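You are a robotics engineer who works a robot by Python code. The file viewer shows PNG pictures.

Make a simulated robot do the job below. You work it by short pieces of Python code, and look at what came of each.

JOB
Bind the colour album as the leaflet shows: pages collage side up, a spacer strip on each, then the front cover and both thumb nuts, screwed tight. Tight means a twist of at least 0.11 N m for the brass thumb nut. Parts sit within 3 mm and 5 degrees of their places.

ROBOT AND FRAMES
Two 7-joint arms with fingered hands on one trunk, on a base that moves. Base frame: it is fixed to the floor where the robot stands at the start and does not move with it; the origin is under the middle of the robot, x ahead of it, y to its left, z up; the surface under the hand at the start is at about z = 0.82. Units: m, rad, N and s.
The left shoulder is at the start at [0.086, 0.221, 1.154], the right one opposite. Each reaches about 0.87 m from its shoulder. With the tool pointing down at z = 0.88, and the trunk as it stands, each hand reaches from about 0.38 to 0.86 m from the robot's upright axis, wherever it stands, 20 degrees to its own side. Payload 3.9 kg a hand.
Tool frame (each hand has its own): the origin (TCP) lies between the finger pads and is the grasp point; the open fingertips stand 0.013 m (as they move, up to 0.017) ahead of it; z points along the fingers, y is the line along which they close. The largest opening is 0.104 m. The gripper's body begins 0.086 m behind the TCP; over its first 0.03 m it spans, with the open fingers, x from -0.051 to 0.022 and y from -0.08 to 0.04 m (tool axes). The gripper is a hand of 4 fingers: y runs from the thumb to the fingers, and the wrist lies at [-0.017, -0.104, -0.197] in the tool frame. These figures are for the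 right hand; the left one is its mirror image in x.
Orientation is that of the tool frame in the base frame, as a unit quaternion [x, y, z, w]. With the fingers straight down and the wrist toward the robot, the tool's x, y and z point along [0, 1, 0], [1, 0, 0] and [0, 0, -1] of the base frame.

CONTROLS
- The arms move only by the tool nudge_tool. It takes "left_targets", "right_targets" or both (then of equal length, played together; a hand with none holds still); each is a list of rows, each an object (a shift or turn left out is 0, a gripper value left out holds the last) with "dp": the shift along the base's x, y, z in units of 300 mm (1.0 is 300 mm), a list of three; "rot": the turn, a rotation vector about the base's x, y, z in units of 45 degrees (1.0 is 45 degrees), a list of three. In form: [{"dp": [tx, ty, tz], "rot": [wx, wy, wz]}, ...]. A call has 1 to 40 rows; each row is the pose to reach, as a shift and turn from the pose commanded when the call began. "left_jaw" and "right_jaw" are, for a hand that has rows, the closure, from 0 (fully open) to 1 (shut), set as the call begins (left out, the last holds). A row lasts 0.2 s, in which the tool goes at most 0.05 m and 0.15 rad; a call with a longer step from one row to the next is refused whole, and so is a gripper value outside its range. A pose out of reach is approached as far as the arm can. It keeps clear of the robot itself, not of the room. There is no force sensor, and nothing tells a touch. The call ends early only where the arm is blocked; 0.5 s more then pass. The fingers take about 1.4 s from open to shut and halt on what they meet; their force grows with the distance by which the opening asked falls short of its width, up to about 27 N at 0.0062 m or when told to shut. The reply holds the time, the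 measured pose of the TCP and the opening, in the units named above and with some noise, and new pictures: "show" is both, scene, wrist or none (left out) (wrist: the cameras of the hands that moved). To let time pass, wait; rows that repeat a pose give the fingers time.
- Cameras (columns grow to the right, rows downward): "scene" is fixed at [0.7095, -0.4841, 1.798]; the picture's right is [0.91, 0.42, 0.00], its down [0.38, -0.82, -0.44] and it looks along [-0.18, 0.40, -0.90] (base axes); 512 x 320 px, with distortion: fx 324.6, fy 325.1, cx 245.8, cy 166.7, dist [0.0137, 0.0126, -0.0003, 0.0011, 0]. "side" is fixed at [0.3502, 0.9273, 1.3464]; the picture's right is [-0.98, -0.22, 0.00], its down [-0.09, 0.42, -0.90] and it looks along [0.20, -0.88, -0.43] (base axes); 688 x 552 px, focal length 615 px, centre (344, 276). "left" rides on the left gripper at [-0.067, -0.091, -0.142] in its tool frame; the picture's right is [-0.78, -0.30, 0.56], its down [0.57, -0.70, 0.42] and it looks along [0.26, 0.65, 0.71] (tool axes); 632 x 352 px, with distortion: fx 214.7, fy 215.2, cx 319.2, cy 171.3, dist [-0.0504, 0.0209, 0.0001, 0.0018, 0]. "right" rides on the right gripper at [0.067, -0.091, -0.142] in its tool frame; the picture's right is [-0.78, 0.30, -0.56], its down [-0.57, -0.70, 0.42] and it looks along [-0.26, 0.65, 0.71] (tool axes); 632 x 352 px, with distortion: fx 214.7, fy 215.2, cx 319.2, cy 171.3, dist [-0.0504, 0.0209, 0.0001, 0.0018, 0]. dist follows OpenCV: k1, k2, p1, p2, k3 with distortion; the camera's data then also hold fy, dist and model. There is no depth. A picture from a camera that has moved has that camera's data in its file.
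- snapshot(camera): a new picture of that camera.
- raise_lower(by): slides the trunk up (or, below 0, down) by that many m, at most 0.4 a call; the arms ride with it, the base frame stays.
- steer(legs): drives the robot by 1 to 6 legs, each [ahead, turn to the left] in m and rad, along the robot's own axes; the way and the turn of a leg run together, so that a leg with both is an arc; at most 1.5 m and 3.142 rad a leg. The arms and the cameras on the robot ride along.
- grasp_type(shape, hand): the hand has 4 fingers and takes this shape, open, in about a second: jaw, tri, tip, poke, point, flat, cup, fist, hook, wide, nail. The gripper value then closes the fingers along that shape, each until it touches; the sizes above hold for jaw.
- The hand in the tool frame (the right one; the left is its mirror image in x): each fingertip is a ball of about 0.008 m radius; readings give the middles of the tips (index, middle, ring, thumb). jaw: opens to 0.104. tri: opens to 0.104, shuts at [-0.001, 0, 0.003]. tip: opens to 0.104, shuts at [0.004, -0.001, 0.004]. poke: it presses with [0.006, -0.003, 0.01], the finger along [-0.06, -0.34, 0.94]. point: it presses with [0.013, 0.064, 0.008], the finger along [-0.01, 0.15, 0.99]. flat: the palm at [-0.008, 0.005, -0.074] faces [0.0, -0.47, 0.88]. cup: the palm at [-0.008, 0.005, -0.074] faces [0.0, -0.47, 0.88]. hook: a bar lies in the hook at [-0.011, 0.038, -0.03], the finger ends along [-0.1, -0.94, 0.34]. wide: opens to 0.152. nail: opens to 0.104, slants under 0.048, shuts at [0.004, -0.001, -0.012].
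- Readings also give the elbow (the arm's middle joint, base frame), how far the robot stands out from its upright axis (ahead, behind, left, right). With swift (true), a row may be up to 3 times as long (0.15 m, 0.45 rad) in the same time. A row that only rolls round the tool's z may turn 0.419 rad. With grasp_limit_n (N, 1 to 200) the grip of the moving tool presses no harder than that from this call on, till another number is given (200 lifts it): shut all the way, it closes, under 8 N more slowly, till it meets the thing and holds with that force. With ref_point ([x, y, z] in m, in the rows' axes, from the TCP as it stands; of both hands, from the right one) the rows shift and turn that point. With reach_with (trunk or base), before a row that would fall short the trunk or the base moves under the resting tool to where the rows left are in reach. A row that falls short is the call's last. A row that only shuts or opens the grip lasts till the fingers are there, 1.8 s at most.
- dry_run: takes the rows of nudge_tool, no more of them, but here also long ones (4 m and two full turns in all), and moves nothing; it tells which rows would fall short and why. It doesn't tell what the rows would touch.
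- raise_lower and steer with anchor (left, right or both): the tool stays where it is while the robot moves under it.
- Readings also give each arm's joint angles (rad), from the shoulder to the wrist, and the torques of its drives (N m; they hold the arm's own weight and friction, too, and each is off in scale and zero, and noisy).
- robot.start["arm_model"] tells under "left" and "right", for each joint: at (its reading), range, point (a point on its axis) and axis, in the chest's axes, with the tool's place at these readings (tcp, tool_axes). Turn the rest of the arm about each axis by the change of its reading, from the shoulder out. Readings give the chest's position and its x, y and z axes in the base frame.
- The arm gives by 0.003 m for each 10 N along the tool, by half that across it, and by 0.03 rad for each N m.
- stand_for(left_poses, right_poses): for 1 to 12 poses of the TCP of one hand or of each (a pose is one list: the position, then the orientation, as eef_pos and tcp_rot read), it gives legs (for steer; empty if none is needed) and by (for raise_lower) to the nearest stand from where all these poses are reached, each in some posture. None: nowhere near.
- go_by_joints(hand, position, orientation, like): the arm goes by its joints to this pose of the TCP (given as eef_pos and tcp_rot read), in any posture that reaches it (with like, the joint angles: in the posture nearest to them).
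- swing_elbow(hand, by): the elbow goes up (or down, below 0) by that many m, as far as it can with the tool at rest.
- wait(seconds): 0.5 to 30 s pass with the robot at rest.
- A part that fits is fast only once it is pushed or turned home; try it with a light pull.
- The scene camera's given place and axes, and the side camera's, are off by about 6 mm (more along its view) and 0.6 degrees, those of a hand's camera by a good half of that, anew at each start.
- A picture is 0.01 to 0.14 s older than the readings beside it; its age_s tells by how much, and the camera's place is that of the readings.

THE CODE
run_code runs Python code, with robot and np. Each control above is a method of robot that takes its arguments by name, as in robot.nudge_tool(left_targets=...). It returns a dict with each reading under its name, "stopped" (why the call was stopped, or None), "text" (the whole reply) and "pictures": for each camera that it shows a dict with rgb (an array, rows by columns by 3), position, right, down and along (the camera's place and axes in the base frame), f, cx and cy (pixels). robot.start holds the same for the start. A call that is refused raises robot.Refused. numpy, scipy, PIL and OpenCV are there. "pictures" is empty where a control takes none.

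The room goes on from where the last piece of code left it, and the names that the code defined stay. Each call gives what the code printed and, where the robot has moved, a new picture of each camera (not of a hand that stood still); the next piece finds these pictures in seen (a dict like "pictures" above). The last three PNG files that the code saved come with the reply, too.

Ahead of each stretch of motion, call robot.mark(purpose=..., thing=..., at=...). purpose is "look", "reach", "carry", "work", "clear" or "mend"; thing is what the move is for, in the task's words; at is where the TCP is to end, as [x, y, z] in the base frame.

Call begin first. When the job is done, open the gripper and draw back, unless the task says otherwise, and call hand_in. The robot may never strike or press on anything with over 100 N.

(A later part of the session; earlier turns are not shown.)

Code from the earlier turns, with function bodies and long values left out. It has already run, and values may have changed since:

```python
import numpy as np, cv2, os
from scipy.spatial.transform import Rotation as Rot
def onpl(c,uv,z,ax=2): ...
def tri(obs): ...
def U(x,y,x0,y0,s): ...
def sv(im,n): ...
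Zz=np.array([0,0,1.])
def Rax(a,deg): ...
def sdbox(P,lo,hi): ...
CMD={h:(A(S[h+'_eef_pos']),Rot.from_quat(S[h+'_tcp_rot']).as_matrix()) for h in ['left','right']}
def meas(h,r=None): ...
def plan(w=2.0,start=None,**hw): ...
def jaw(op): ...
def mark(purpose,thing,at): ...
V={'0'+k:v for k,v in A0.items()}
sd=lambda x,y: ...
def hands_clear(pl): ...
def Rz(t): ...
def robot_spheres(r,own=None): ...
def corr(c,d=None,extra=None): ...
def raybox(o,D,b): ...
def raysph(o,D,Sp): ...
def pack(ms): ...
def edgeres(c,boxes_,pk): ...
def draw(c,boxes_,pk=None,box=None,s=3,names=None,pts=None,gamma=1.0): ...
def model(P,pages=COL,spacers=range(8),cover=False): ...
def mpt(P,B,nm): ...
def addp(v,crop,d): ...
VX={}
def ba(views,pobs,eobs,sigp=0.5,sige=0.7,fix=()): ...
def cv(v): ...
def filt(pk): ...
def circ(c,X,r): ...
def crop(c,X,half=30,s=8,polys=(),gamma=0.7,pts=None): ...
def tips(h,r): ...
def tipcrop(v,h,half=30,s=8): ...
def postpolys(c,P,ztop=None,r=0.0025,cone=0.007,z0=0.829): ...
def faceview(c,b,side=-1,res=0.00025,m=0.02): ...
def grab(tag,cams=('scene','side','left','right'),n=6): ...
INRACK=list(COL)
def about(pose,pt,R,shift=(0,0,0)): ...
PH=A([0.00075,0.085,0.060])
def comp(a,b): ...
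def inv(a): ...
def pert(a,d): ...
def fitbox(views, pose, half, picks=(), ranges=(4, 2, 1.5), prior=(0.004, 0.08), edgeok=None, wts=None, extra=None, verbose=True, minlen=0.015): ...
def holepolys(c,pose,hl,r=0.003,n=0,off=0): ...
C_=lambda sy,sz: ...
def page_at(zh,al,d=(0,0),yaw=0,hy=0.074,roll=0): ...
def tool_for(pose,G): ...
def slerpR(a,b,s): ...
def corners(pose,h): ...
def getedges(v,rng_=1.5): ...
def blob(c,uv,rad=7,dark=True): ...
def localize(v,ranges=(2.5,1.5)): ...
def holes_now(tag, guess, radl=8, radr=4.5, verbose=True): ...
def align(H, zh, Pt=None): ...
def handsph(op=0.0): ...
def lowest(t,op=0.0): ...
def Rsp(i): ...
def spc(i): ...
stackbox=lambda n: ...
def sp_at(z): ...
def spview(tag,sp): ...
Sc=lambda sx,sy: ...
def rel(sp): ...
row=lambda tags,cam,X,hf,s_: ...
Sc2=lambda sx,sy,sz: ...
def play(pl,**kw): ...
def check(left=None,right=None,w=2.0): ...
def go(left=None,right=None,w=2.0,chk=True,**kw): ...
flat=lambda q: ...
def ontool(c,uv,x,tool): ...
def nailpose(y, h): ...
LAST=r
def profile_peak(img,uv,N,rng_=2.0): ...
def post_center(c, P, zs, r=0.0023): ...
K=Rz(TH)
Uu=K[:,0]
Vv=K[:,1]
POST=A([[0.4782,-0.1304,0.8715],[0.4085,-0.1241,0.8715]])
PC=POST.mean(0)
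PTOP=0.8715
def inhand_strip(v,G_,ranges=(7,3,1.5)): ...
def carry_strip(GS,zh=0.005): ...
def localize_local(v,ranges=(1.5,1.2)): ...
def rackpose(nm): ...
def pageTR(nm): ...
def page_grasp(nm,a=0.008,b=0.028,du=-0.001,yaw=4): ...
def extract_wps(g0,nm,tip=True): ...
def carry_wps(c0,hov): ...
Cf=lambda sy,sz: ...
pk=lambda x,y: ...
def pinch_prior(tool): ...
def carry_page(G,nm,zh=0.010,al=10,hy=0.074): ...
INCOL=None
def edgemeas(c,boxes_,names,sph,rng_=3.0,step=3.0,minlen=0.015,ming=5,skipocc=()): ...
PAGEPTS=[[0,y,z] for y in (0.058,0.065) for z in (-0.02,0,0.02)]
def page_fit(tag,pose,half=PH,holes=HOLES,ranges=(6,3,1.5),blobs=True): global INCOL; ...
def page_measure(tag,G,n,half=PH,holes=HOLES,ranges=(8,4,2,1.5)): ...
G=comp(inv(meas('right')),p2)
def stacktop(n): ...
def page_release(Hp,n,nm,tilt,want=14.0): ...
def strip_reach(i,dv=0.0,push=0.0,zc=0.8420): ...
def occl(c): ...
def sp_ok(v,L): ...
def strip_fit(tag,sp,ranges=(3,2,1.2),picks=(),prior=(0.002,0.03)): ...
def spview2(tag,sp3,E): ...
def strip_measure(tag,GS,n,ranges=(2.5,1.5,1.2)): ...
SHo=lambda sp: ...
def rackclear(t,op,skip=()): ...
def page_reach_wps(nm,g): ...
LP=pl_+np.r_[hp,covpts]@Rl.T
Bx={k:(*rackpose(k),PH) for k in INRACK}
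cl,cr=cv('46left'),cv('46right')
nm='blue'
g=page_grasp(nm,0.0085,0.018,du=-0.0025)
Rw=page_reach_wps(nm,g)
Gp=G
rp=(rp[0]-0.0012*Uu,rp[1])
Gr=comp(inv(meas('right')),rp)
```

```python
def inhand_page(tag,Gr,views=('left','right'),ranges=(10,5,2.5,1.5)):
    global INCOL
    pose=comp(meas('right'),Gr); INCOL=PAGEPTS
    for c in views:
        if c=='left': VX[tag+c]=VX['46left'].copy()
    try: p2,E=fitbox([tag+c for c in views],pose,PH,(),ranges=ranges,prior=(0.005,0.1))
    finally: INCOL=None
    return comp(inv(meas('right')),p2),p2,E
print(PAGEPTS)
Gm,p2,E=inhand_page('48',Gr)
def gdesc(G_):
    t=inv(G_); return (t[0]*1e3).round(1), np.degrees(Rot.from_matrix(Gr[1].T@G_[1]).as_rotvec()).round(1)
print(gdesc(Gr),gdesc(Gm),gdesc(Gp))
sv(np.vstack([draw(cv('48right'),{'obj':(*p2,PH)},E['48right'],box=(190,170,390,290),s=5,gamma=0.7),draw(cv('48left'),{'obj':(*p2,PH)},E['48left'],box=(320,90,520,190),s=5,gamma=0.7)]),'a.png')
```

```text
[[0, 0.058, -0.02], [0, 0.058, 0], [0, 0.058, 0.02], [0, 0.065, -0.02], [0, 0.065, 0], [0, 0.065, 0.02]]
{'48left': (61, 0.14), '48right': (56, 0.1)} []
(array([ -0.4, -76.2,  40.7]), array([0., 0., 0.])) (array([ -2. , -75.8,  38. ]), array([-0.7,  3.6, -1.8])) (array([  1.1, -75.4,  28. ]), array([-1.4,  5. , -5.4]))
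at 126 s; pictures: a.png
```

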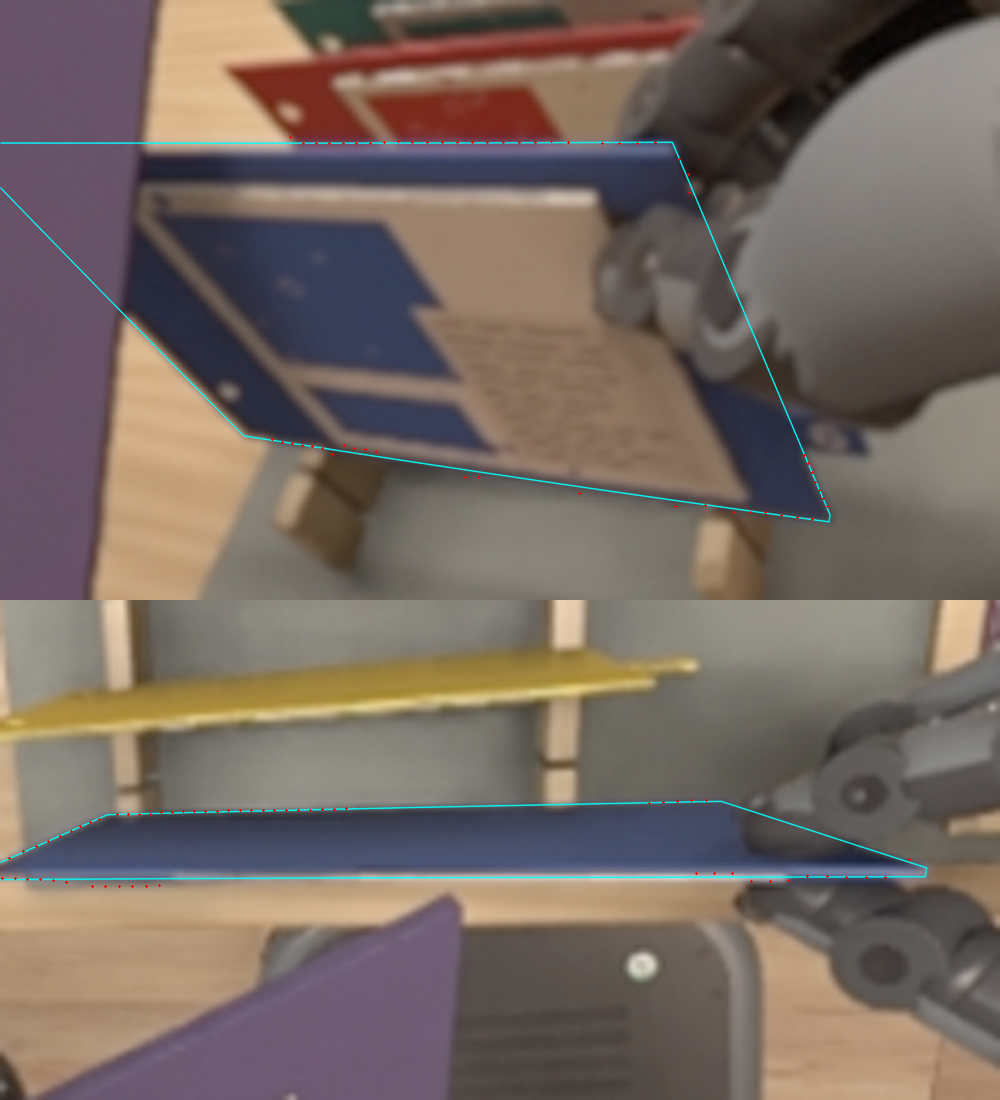

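```python
def Gprior(Gr,Gp):
    t=inv(Gr)[0].copy(); t[0]=0.0011; t[2]-=0.0005
    return (-Gp[1]@t,Gp[1])
G=Gprior(Gr,Gp)
hov=tool_for(page_at(PTOP+0.012,10),G); pl=plan(right=carry_wps(CMD['right'],hov)); print(hands_clear(pl).min(), min(sdbox((LP-comp(t,G)[0])@comp(t,G)[1],-PH,PH).min() for t in pl['right']))
carry_page(G,'blue page',0.012,10)
p2,Hp,im=page_measure('49',G,2); sv(im,'a.png')
```

```text
0.058 0.04109130803868144
rack clearance after slide -0.003 page zmin 0.881
right t=129.7 p [ 0.4678 -0.2782  0.9084] err mm [-2.1  0.2 -0.1] mrad [-2.  0.  2.] open 0.0 q [ 0.42  0.9  -0.47  1.31  1.7  -1.69  1.26] chz 1.308 
{'49right': (119, 0.2), '49left': (81, 0.11)} []
edges: holes rel posts [[3.96, -0.53, 10.82], [3.94, -0.08, 10.96]] tilt 10.3
at 130 s; pictures: scene, right, side, a.png
```

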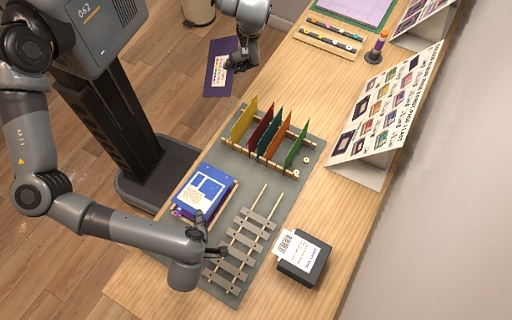

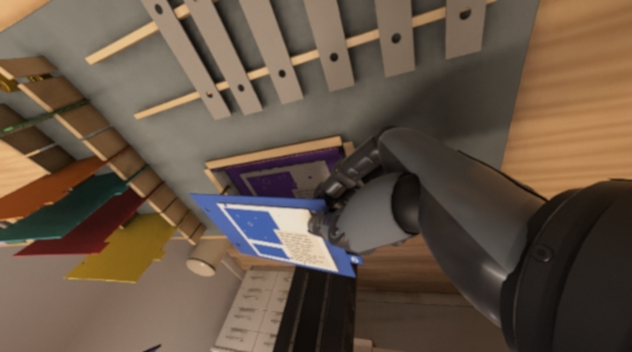

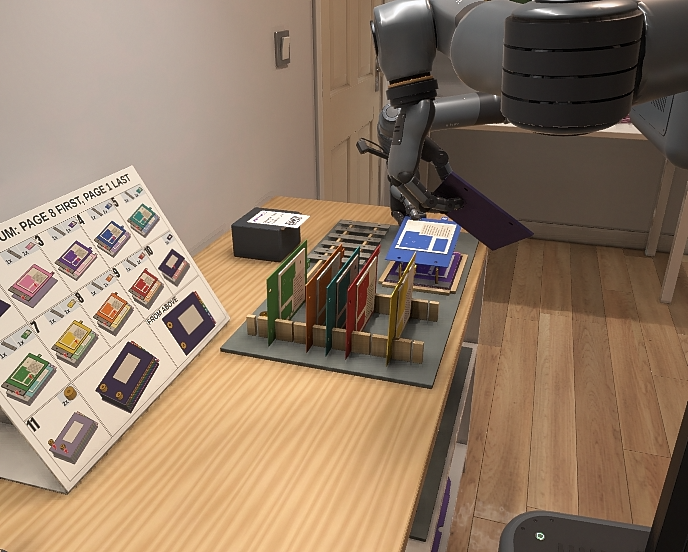

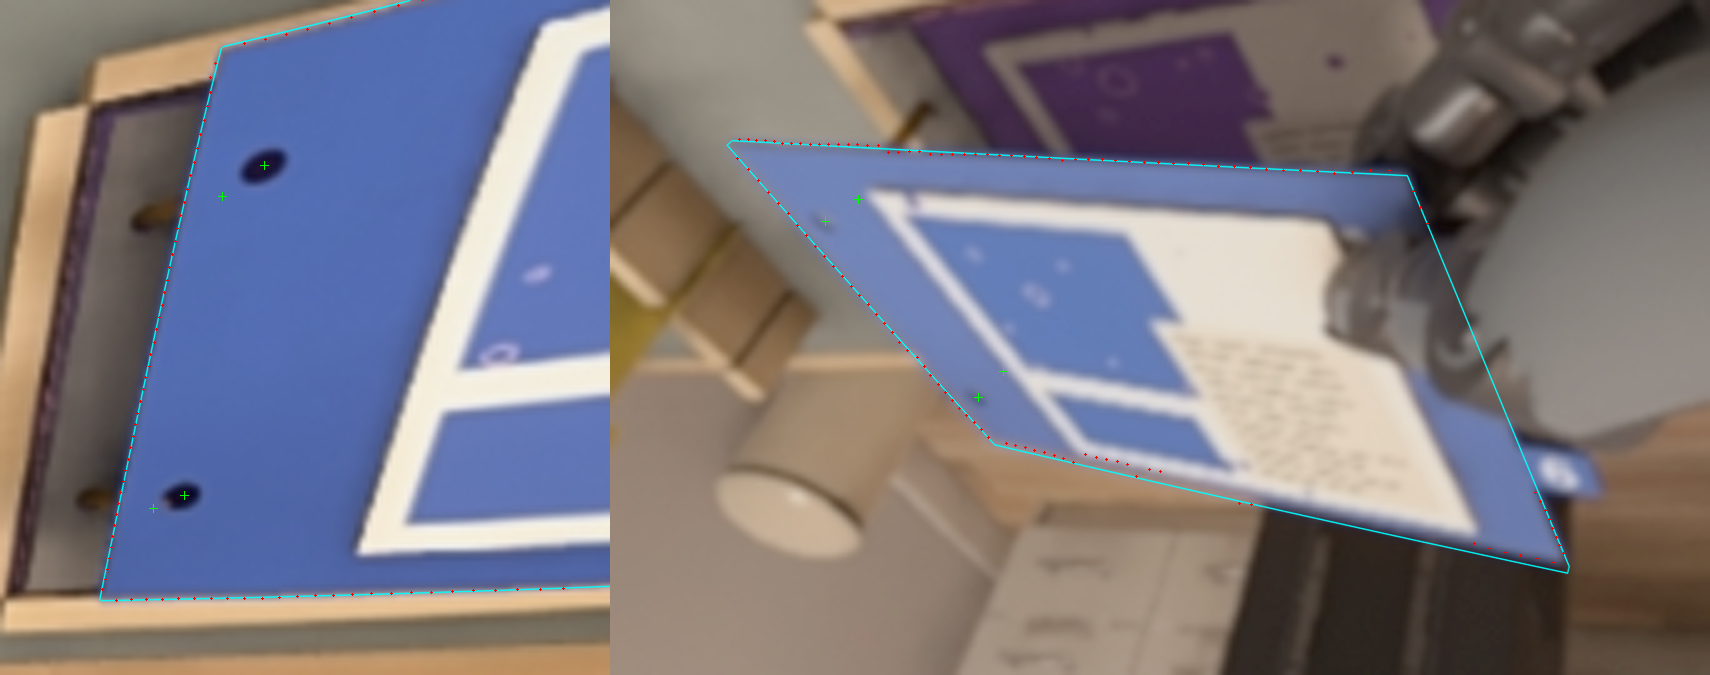

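```python
G=comp(inv(meas('right')),p2); Gblue=G
t1=align(Hp,PTOP+0.002)
mark('carry','blue page',t1[0]-0.010*Zz)
go(right=[(*t1,0.006),(t1[0]-0.005*Zz,t1[1],0.003),(t1[0]-0.012*Zz,t1[1],0.005)],w=1)
p2,Hp,im=page_measure('50',G,2); sv(im,'a.png')
```

```text
right t=131.2 p [ 0.4666 -0.2783  0.8865] err mm [-0.3 -0.7 -1.2] mrad [-0.  1. -2.] open 0.0 q [ 0.42  0.86 -0.49  1.25  1.68 -1.67  1.22] chz 1.308 
{'50right': (33, 0.39), '50left': (80, 0.07)} []
edges: holes rel posts [[0.45, -1.36, -3.21], [0.44, -0.84, -2.01]] tilt 8.0
at 131 s; pictures: scene, right, side, a.png
```

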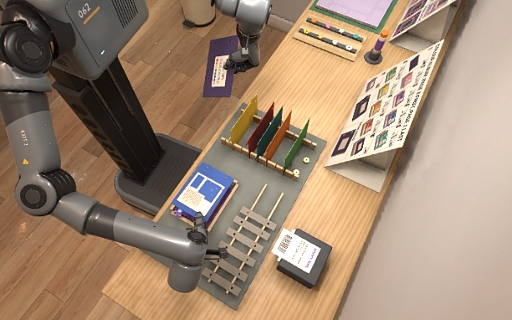

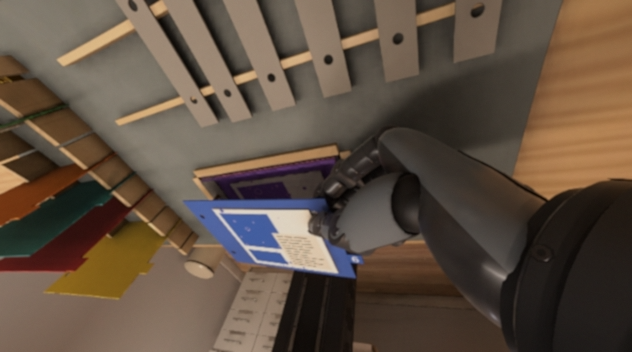

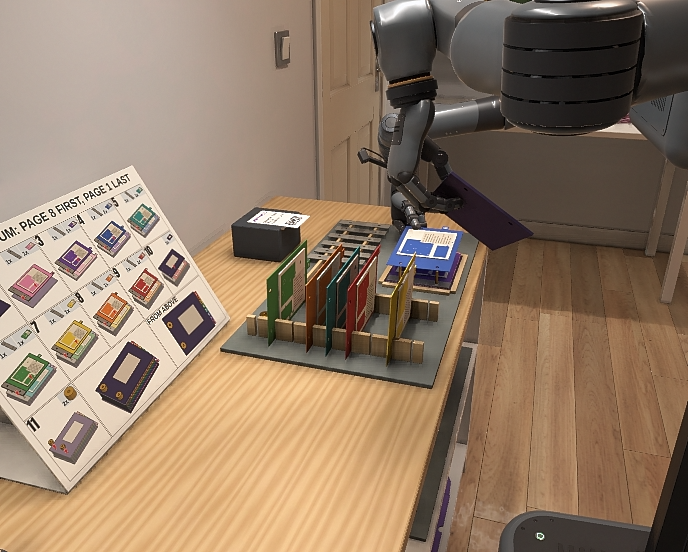

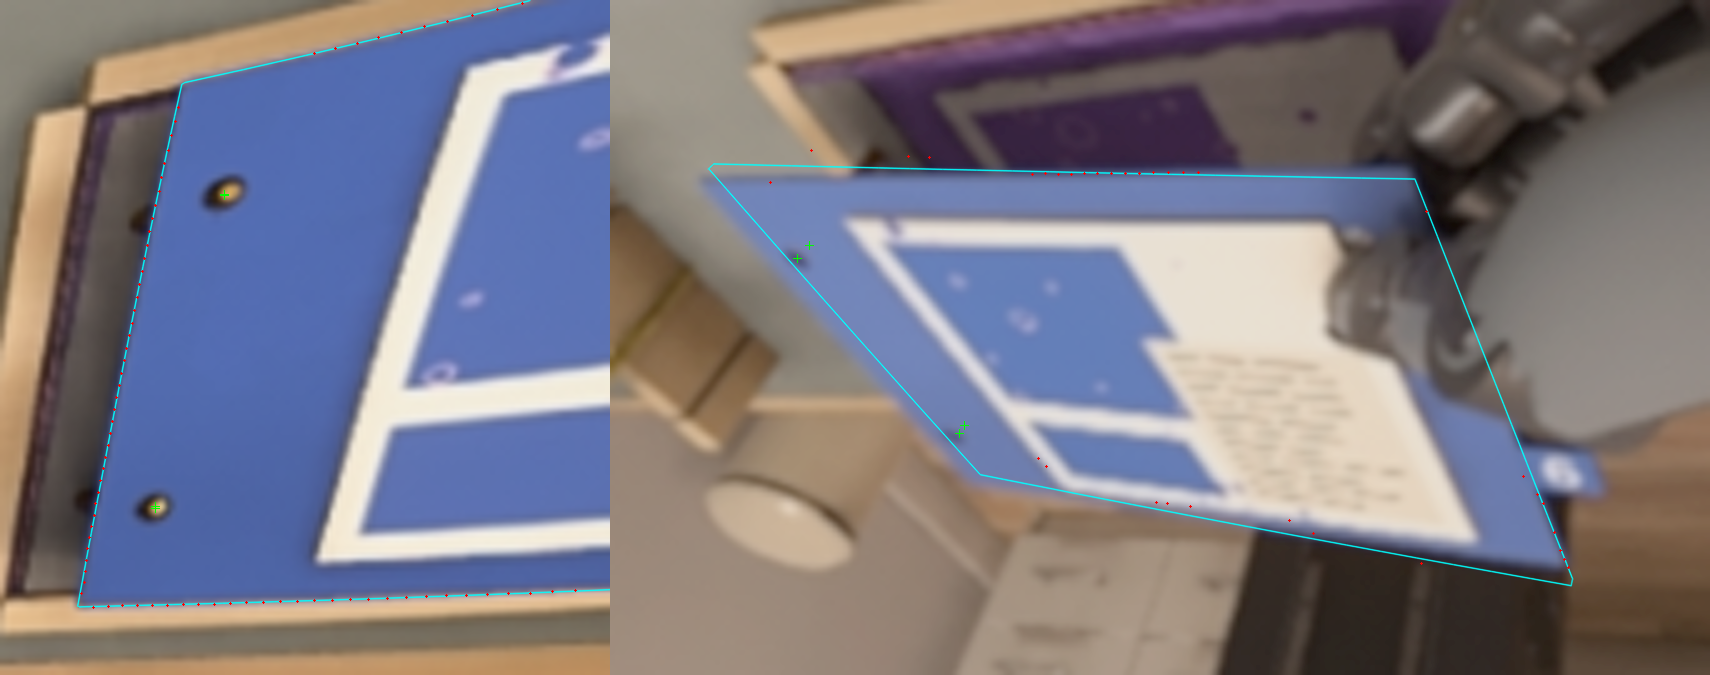

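```python
p0=about(p2,meas('right')[0],Rax(Uu,1.0))
p2,Hp,im=page_fit('50',p0,ranges=(5,3,2,1.5)); sv(im,'a.png')
print(gdesc(comp(inv(meas('right')),p2)),gdesc(G))
cl=cv('50left')
sv(np.hstack([crop(cl,POST[0],12,30,pts=POST),crop(cl,POST[1],12,30,pts=POST)]),'b.png')
```

```text
{'50right': (118, 0.15), '50left': (87, 0.12)} []
edges: holes rel posts [[0.6, -0.01, -0.22], [0.59, 0.47, 0.66]] tilt 6.3
(array([  1.2, -75.1,  37. ]), array([-0.8,  5.8, -1.8])) (array([  0.8, -75.9,  34.9]), array([-1.1,  5.1, -5.7]))
at 131 s; pictures: a.png, b.png
```

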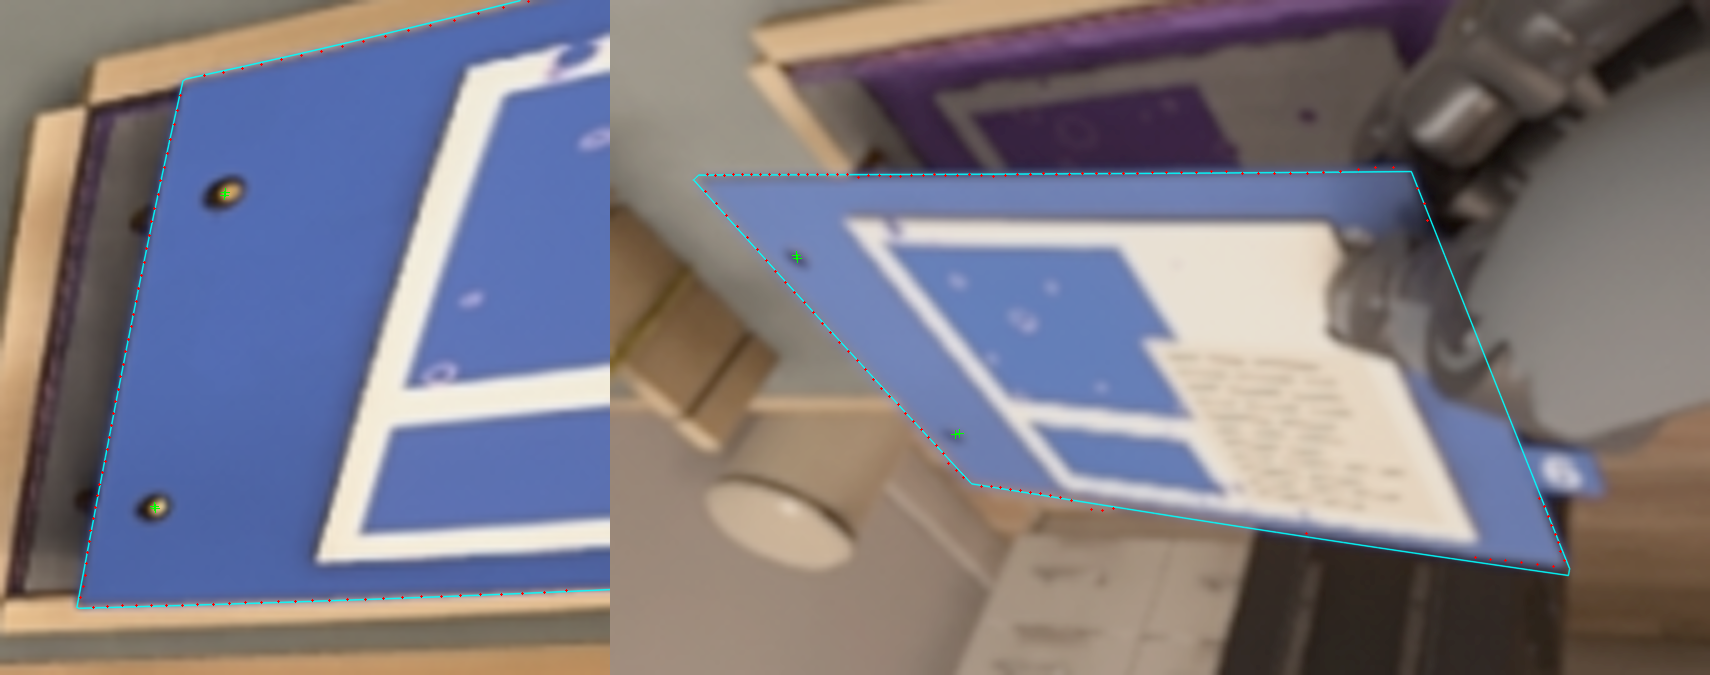

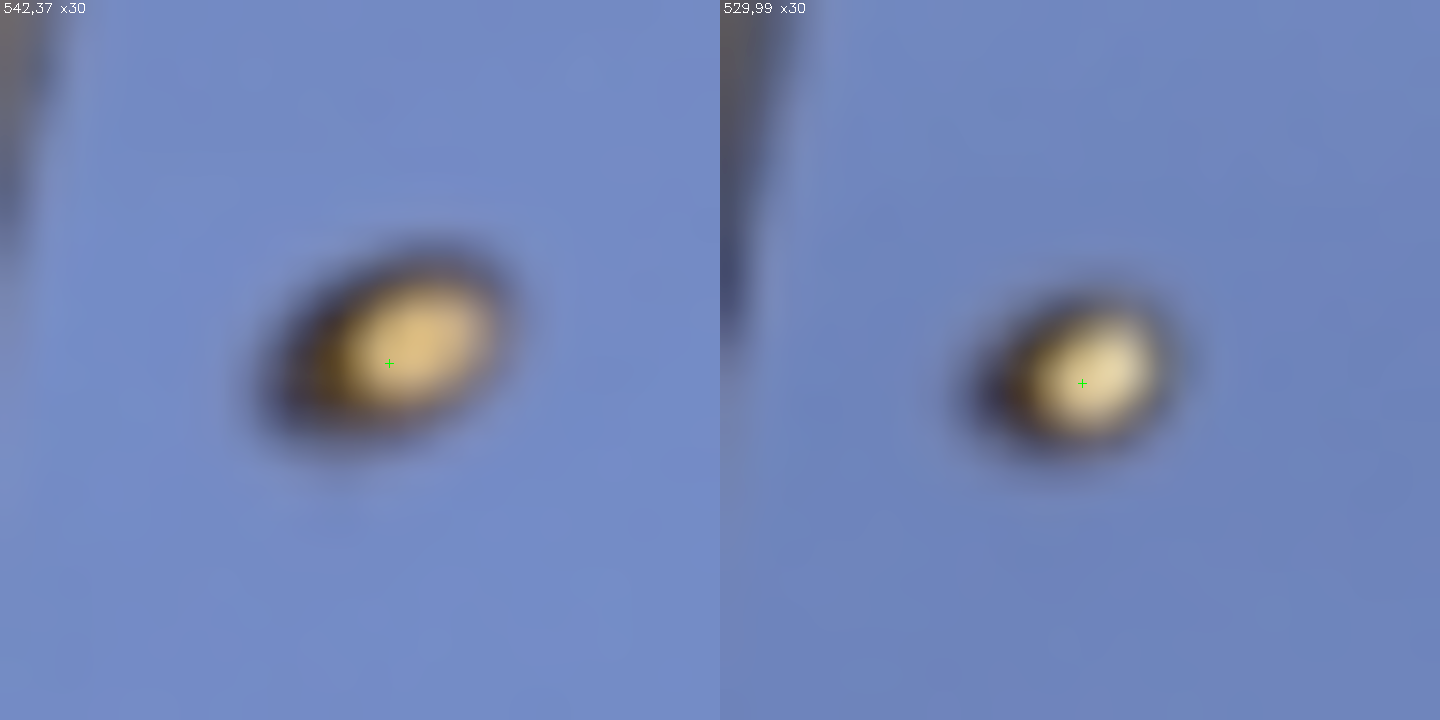

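```python
print(VX['49right']*1e3,VX['50right']*1e3)
c0=CMD['right']; t2=(c0[0]-0.0009*Uu-0.0001*Vv-0.001*Zz,c0[1])
mark('carry','blue page',t2[0])
go(right=[(*t2,0.001)],w=1)
Gx=comp(inv(meas('right')),p2)
grab('51',('left','right'),3)
sv(np.hstack([crop(cv('51left'),PC,60,6,pts=POST),crop(cv('51right'),PC,60,6,pts=POST)]),'a.png')
```

```text
[ 0.1089 -0.1911  0.1018  0.4137  0.3313  2.5126] [-0.592  -0.3931 -0.1621  0.4231 -0.235  -1.1079]
right t=132.0 p [ 0.4663 -0.2792  0.8849] err mm [ 0.3 -1.6 -1.8] mrad [ 1.  2. -3.] open 0.0 q [ 0.42  0.86 -0.49  1.25  1.67 -1.66  1.21] chz 1.308
at 132 s; pictures: scene, side, a.png
```

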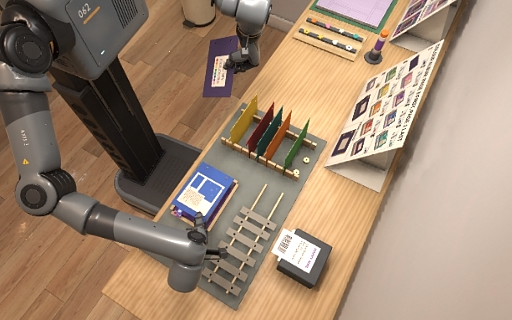

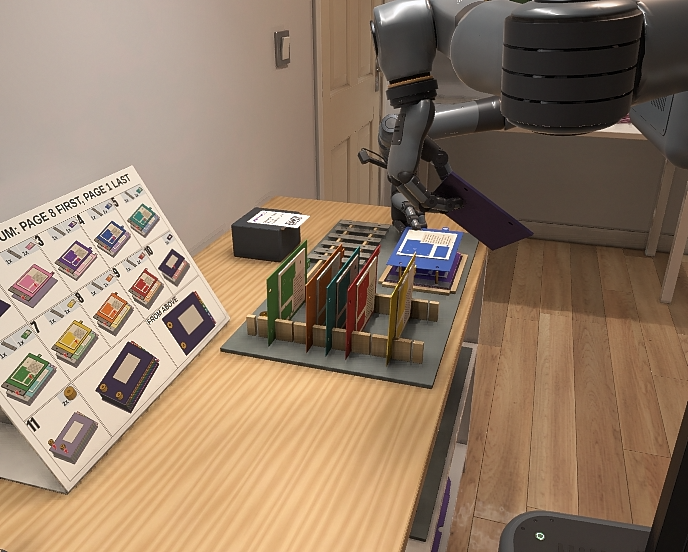

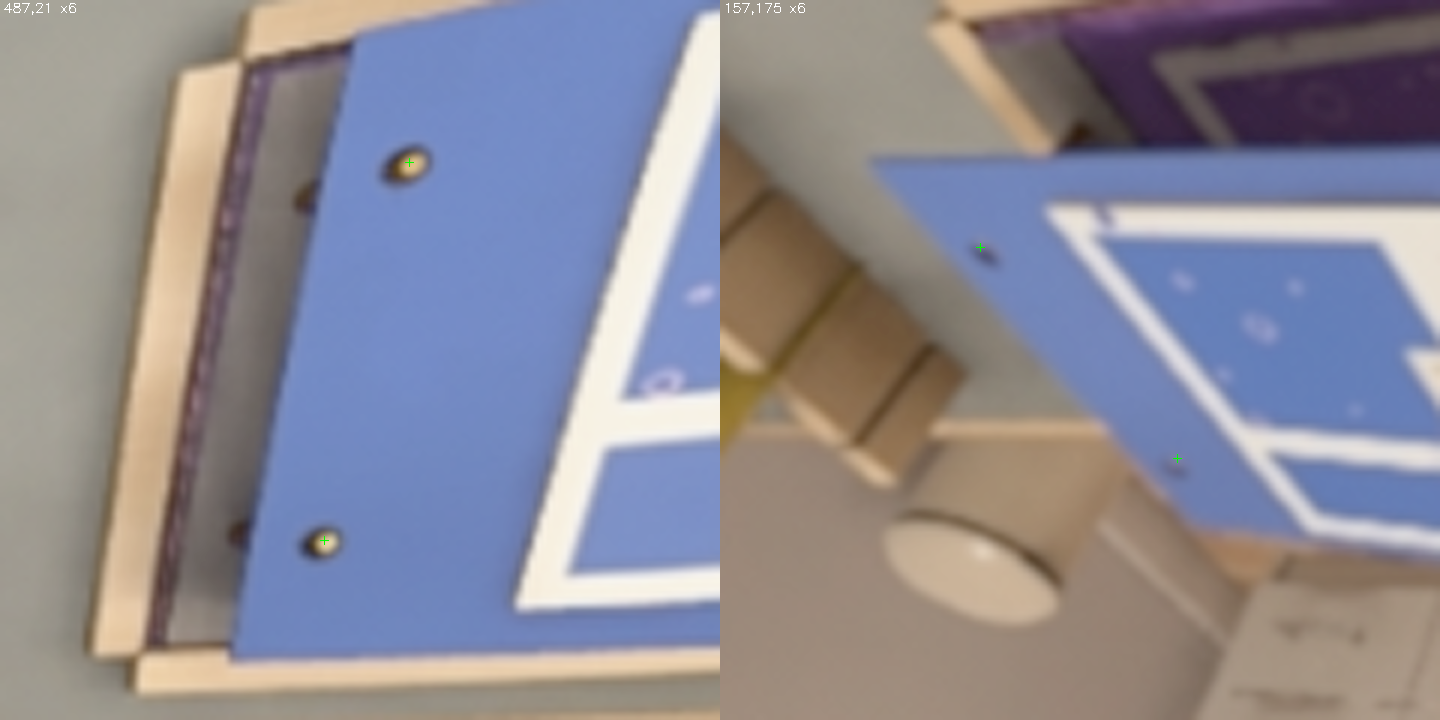

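```python
p2,Hp,im=page_measure('52',Gx,2,ranges=(5,3,2,1.5)); print(gdesc(comp(inv(meas('right')),p2)),VX['52right']*1e3,VX['52left']*1e3)
cl=cv('52left')
sv(np.hstack([crop(cl,POST[0],12,30,pts=POST),crop(cl,POST[1],12,30,pts=POST)]),'b.png')
sv(np.hstack([crop(cv('52left'),POST[0],12,30,pts=POST)[:,:]*0+np.abs(crop(cv('52left'),POST[0],12,30).astype(int)-crop(cv('50left'),POST[0],12,30)).clip(0,60).astype(np.uint8)*4]),'c.png')
print(LAST['right_torques'] if 'right_torques' in LAST else [k for k in LAST])
```

```text
{'52right': (122, 0.16), '52left': (89, 0.18)} []
edges: holes rel posts [[0.47, 0.08, -0.07], [0.46, 0.57, 0.37]] tilt 5.6
(array([  1.1, -75.9,  37.1]), array([-0.7,  5.4, -1.1])) [-0.7495 -0.8732 -0.1141  1.484  -0.4148 -0.4277] [-0.7928 -0.6697 -1.2429  1.1266 -0.9848  0.8569]
['stopped', 'text', 't', 'left_eef_pos', 'left_tcp_rot', 'left_opening', 'left_shape', 'left_fingertips', 'left_joint angles', 'left_joint torques', 'left_elbow', 'right_eef_pos', 'right_tcp_rot', 'right_opening', 'right_shape', 'right_fingertips', 'right_joint angles', 'right_joint torques', 'right_elbow', "right joints allow a turn about the tool's z of", 'trunk travel left (down, up)', 'robot x, y, heading', 'stands out', 'chest position', 'chest axes', 'pictures']
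at 132 s; pictures: b.png, c.png
```

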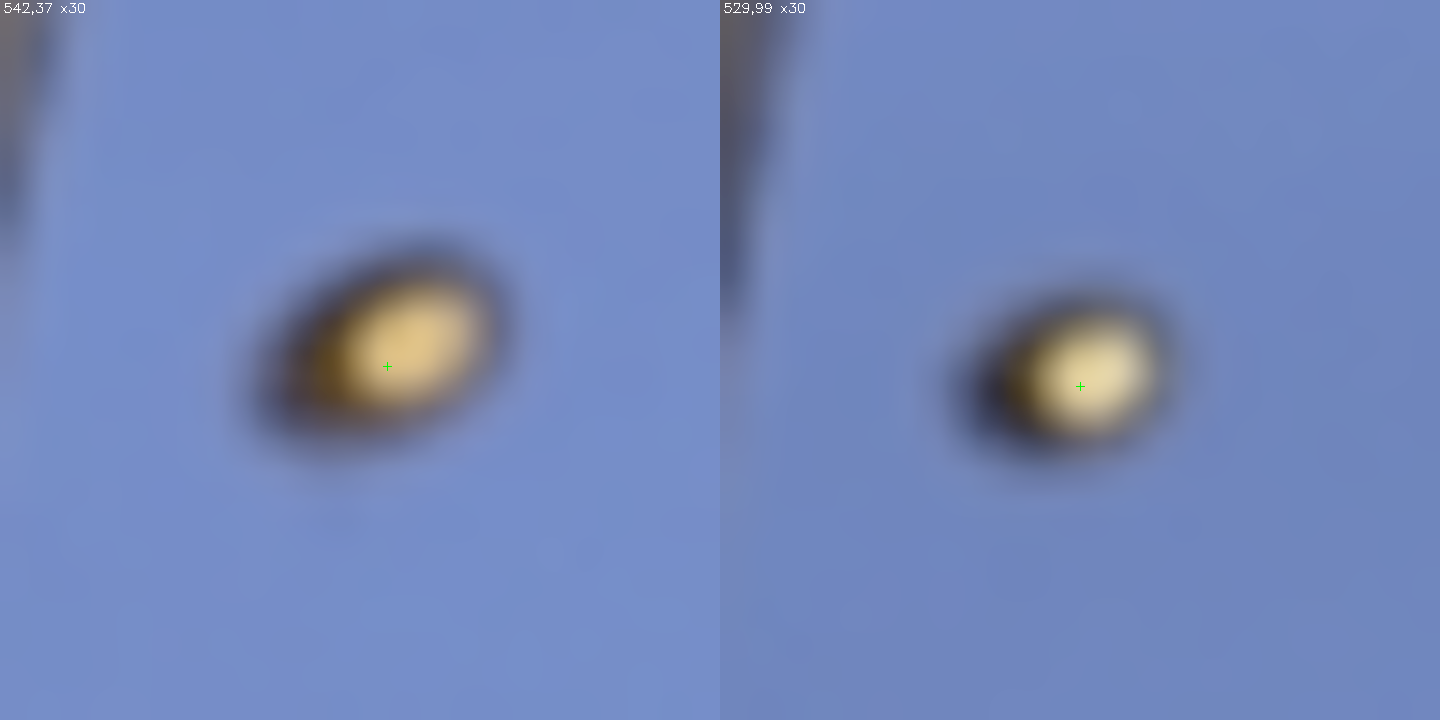

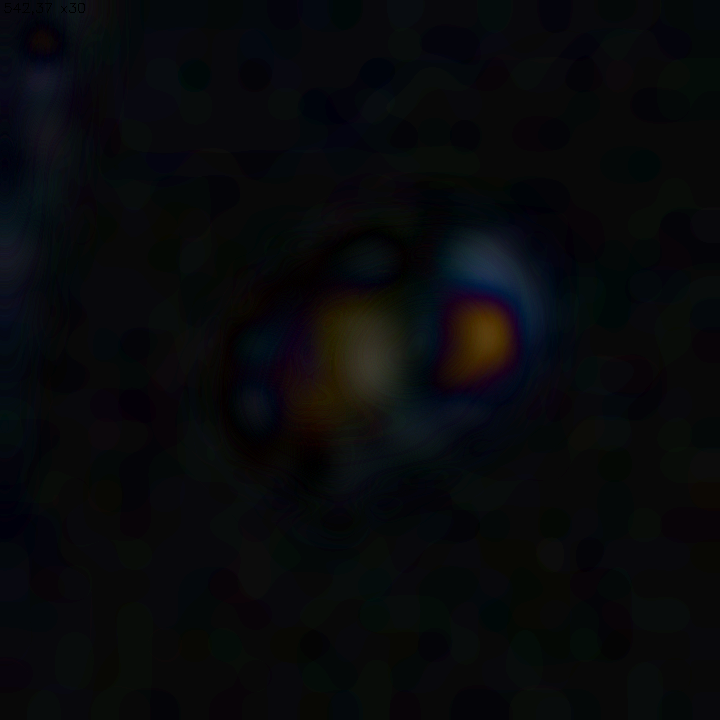

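```python
c0=CMD['right']; t2=(c0[0]-0.0020*Vv+0.001*Zz,c0[1])
mark('carry','blue page',t2[0])
go(right=[(*t2,0.0012)],w=1)
p2,Hp,im=page_measure('53',comp(inv(meas('right')),p2),2,ranges=(8,5,3,1.5)); sv(im,'a.png'); print(gdesc(comp(inv(meas('right')),p2)))
```

```text
right t=132.9 p [ 0.4648 -0.2795  0.8838] err mm [-1.   0.1 -3.9] mrad [-0.  1. -2.] open 0.0 q [ 0.41  0.87 -0.49  1.26  1.68 -1.66  1.21] chz 1.308 
{'53right': (120, 0.21), '53left': (88, 0.15)} []
edges: holes rel posts [[0.81, -0.4, 0.01], [0.81, 1.04, 1.19]] tilt 5.5
(array([  2.1, -75.8,  37.1]), array([-0. ,  6.1, -1. ]))
at 133 s; pictures: scene, side, a.png
```

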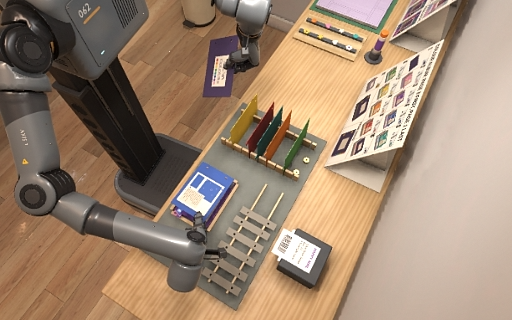

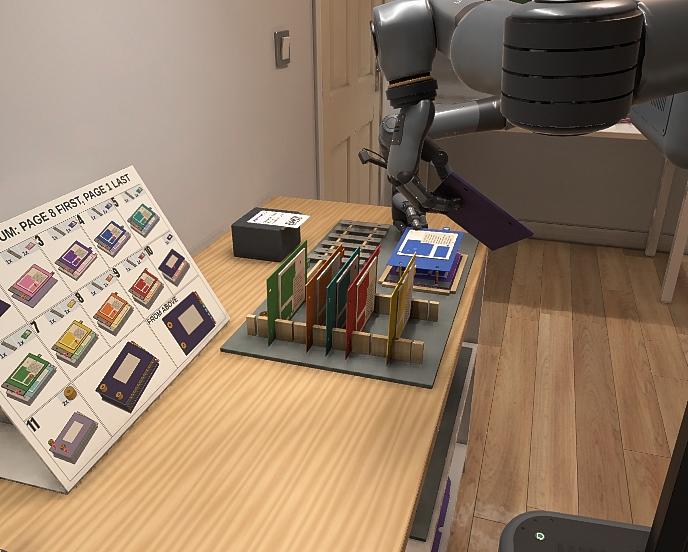

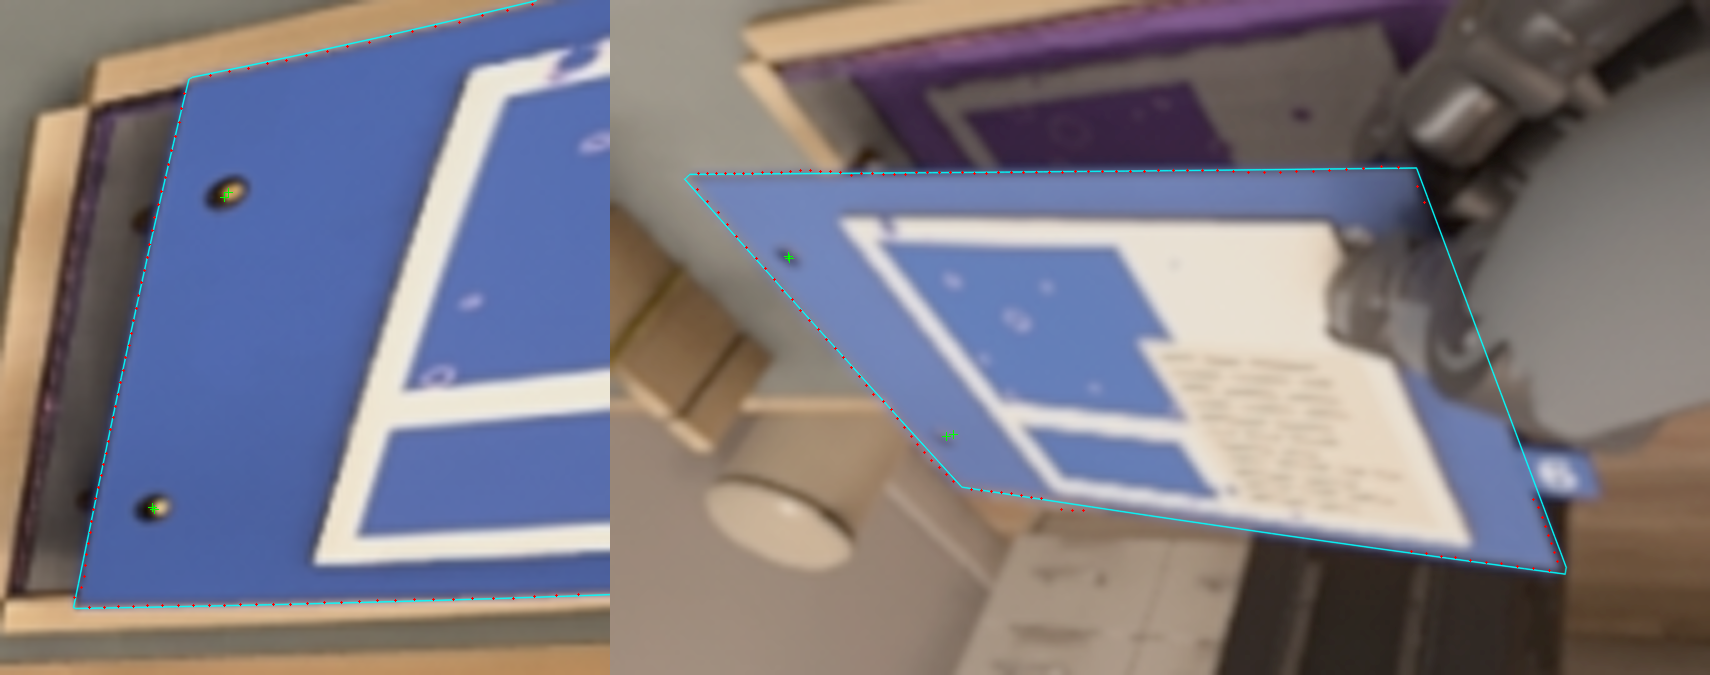

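```python
def rawcrop(v,x0,y0,n=24,s=16,g=0.8):
    im=cv2.resize(V[v]['rgb'][y0:y0+n,x0:x0+n],None,fx=s,fy=s,interpolation=cv2.INTER_CUBIC); im=(255*(im/255.)**g).astype(np.uint8)
    for k in range(0,n,4):
        for j in range(0,n,4): cv2.circle(im,(int((k+0.5)*s),int((j+0.5)*s)),1,(0,255,0),-1)
    cv2.putText(im,v,(3,12),0,0.45,(255,255,255),1); return im
sv(np.vstack([np.hstack([rawcrop(v,542,37) for v in ('48left','50left','52left','53left')]),np.hstack([rawcrop(v,529,99) for v in ('48left','50left','52left','53left')])]),'a.png')
print([k for k in V if k.endswith('left')])
```

```text
['0left', '1left', '2left', '3left', '4left', '5left', '6left', '7left', '8left', '9left', '10left', '11left', '12left', '13left', '17left', '18left', '19left', '20left', '21left', '32left', '33left', '34left', '35left', '36left', '38left', '39left', '41left', '43left', '44left', '45left', '46left', '47left', '48left', '49left', '50left', '51left', '52left', '53left']
at 133 s; pictures: a.png
```

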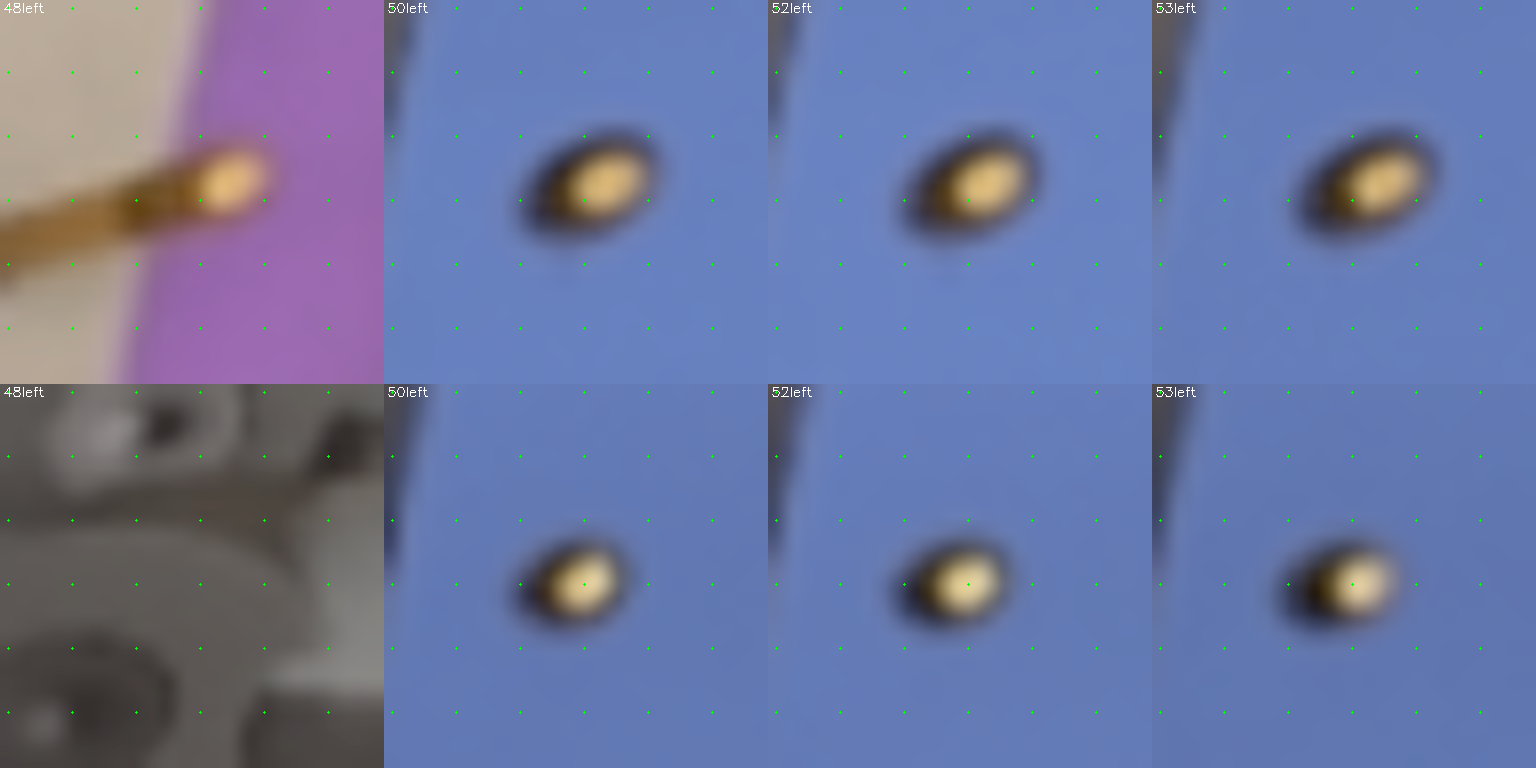

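```python
cl=cv('53left')
X0=onpl(cl,U(234,184,542,37,16),PTOP)[0]; X1=onpl(cl,U(208,199,529,99,16),PTOP)[0]
print((X0-POST[0])@K*1e3,(X1-POST[1])@K*1e3,np.linalg.norm(X0-X1))
POST0=POST.copy(); POST=POST+0.0006*Uu-0.0007*Vv; PC=POST.mean(0)
c0=CMD['right']; t2=(c0[0]-0.0014*Vv+0.001*Zz,c0[1])
mark('carry','blue page',t2[0])
go(right=[(*t2,0.0012)],w=1)
p2,Hp,im=page_measure('54',comp(inv(meas('right')),p2),2,ranges=(8,5,3,1.5)); sv(im,'a.png'); print(gdesc(comp(inv(meas('right')),p2)))
sv(np.vstack([np.hstack([rawcrop(v,542,37) for v in ('48left','53left','54left')]),np.hstack([rawcrop(v,529,99) for v in ('46left','53left','54left')])]),'b.png')
```

```text
[ 0.6385 -1.246   0.    ] [ 0.5611 -0.9293  0.    ] 0.07006190397116198
right t=133.7 p [ 0.4647 -0.2812  0.8876] err mm [-1.  -0.2 -1.1] mrad [-2.  1. -3.] open 0.0 q [ 0.41  0.87 -0.49  1.26  1.68 -1.67  1.21] chz 1.308 
{'54right': (125, 0.18), '54left': (87, 0.15)} []
edges: holes rel posts [[0.72, -2.19, -5.66], [0.72, -0.95, -6.49]] tilt 8.3
(array([ -0.1, -76.1,  36.7]), array([-0.2,  4.5, -3.7]))
at 134 s; pictures: scene, side, a.png, b.png
```

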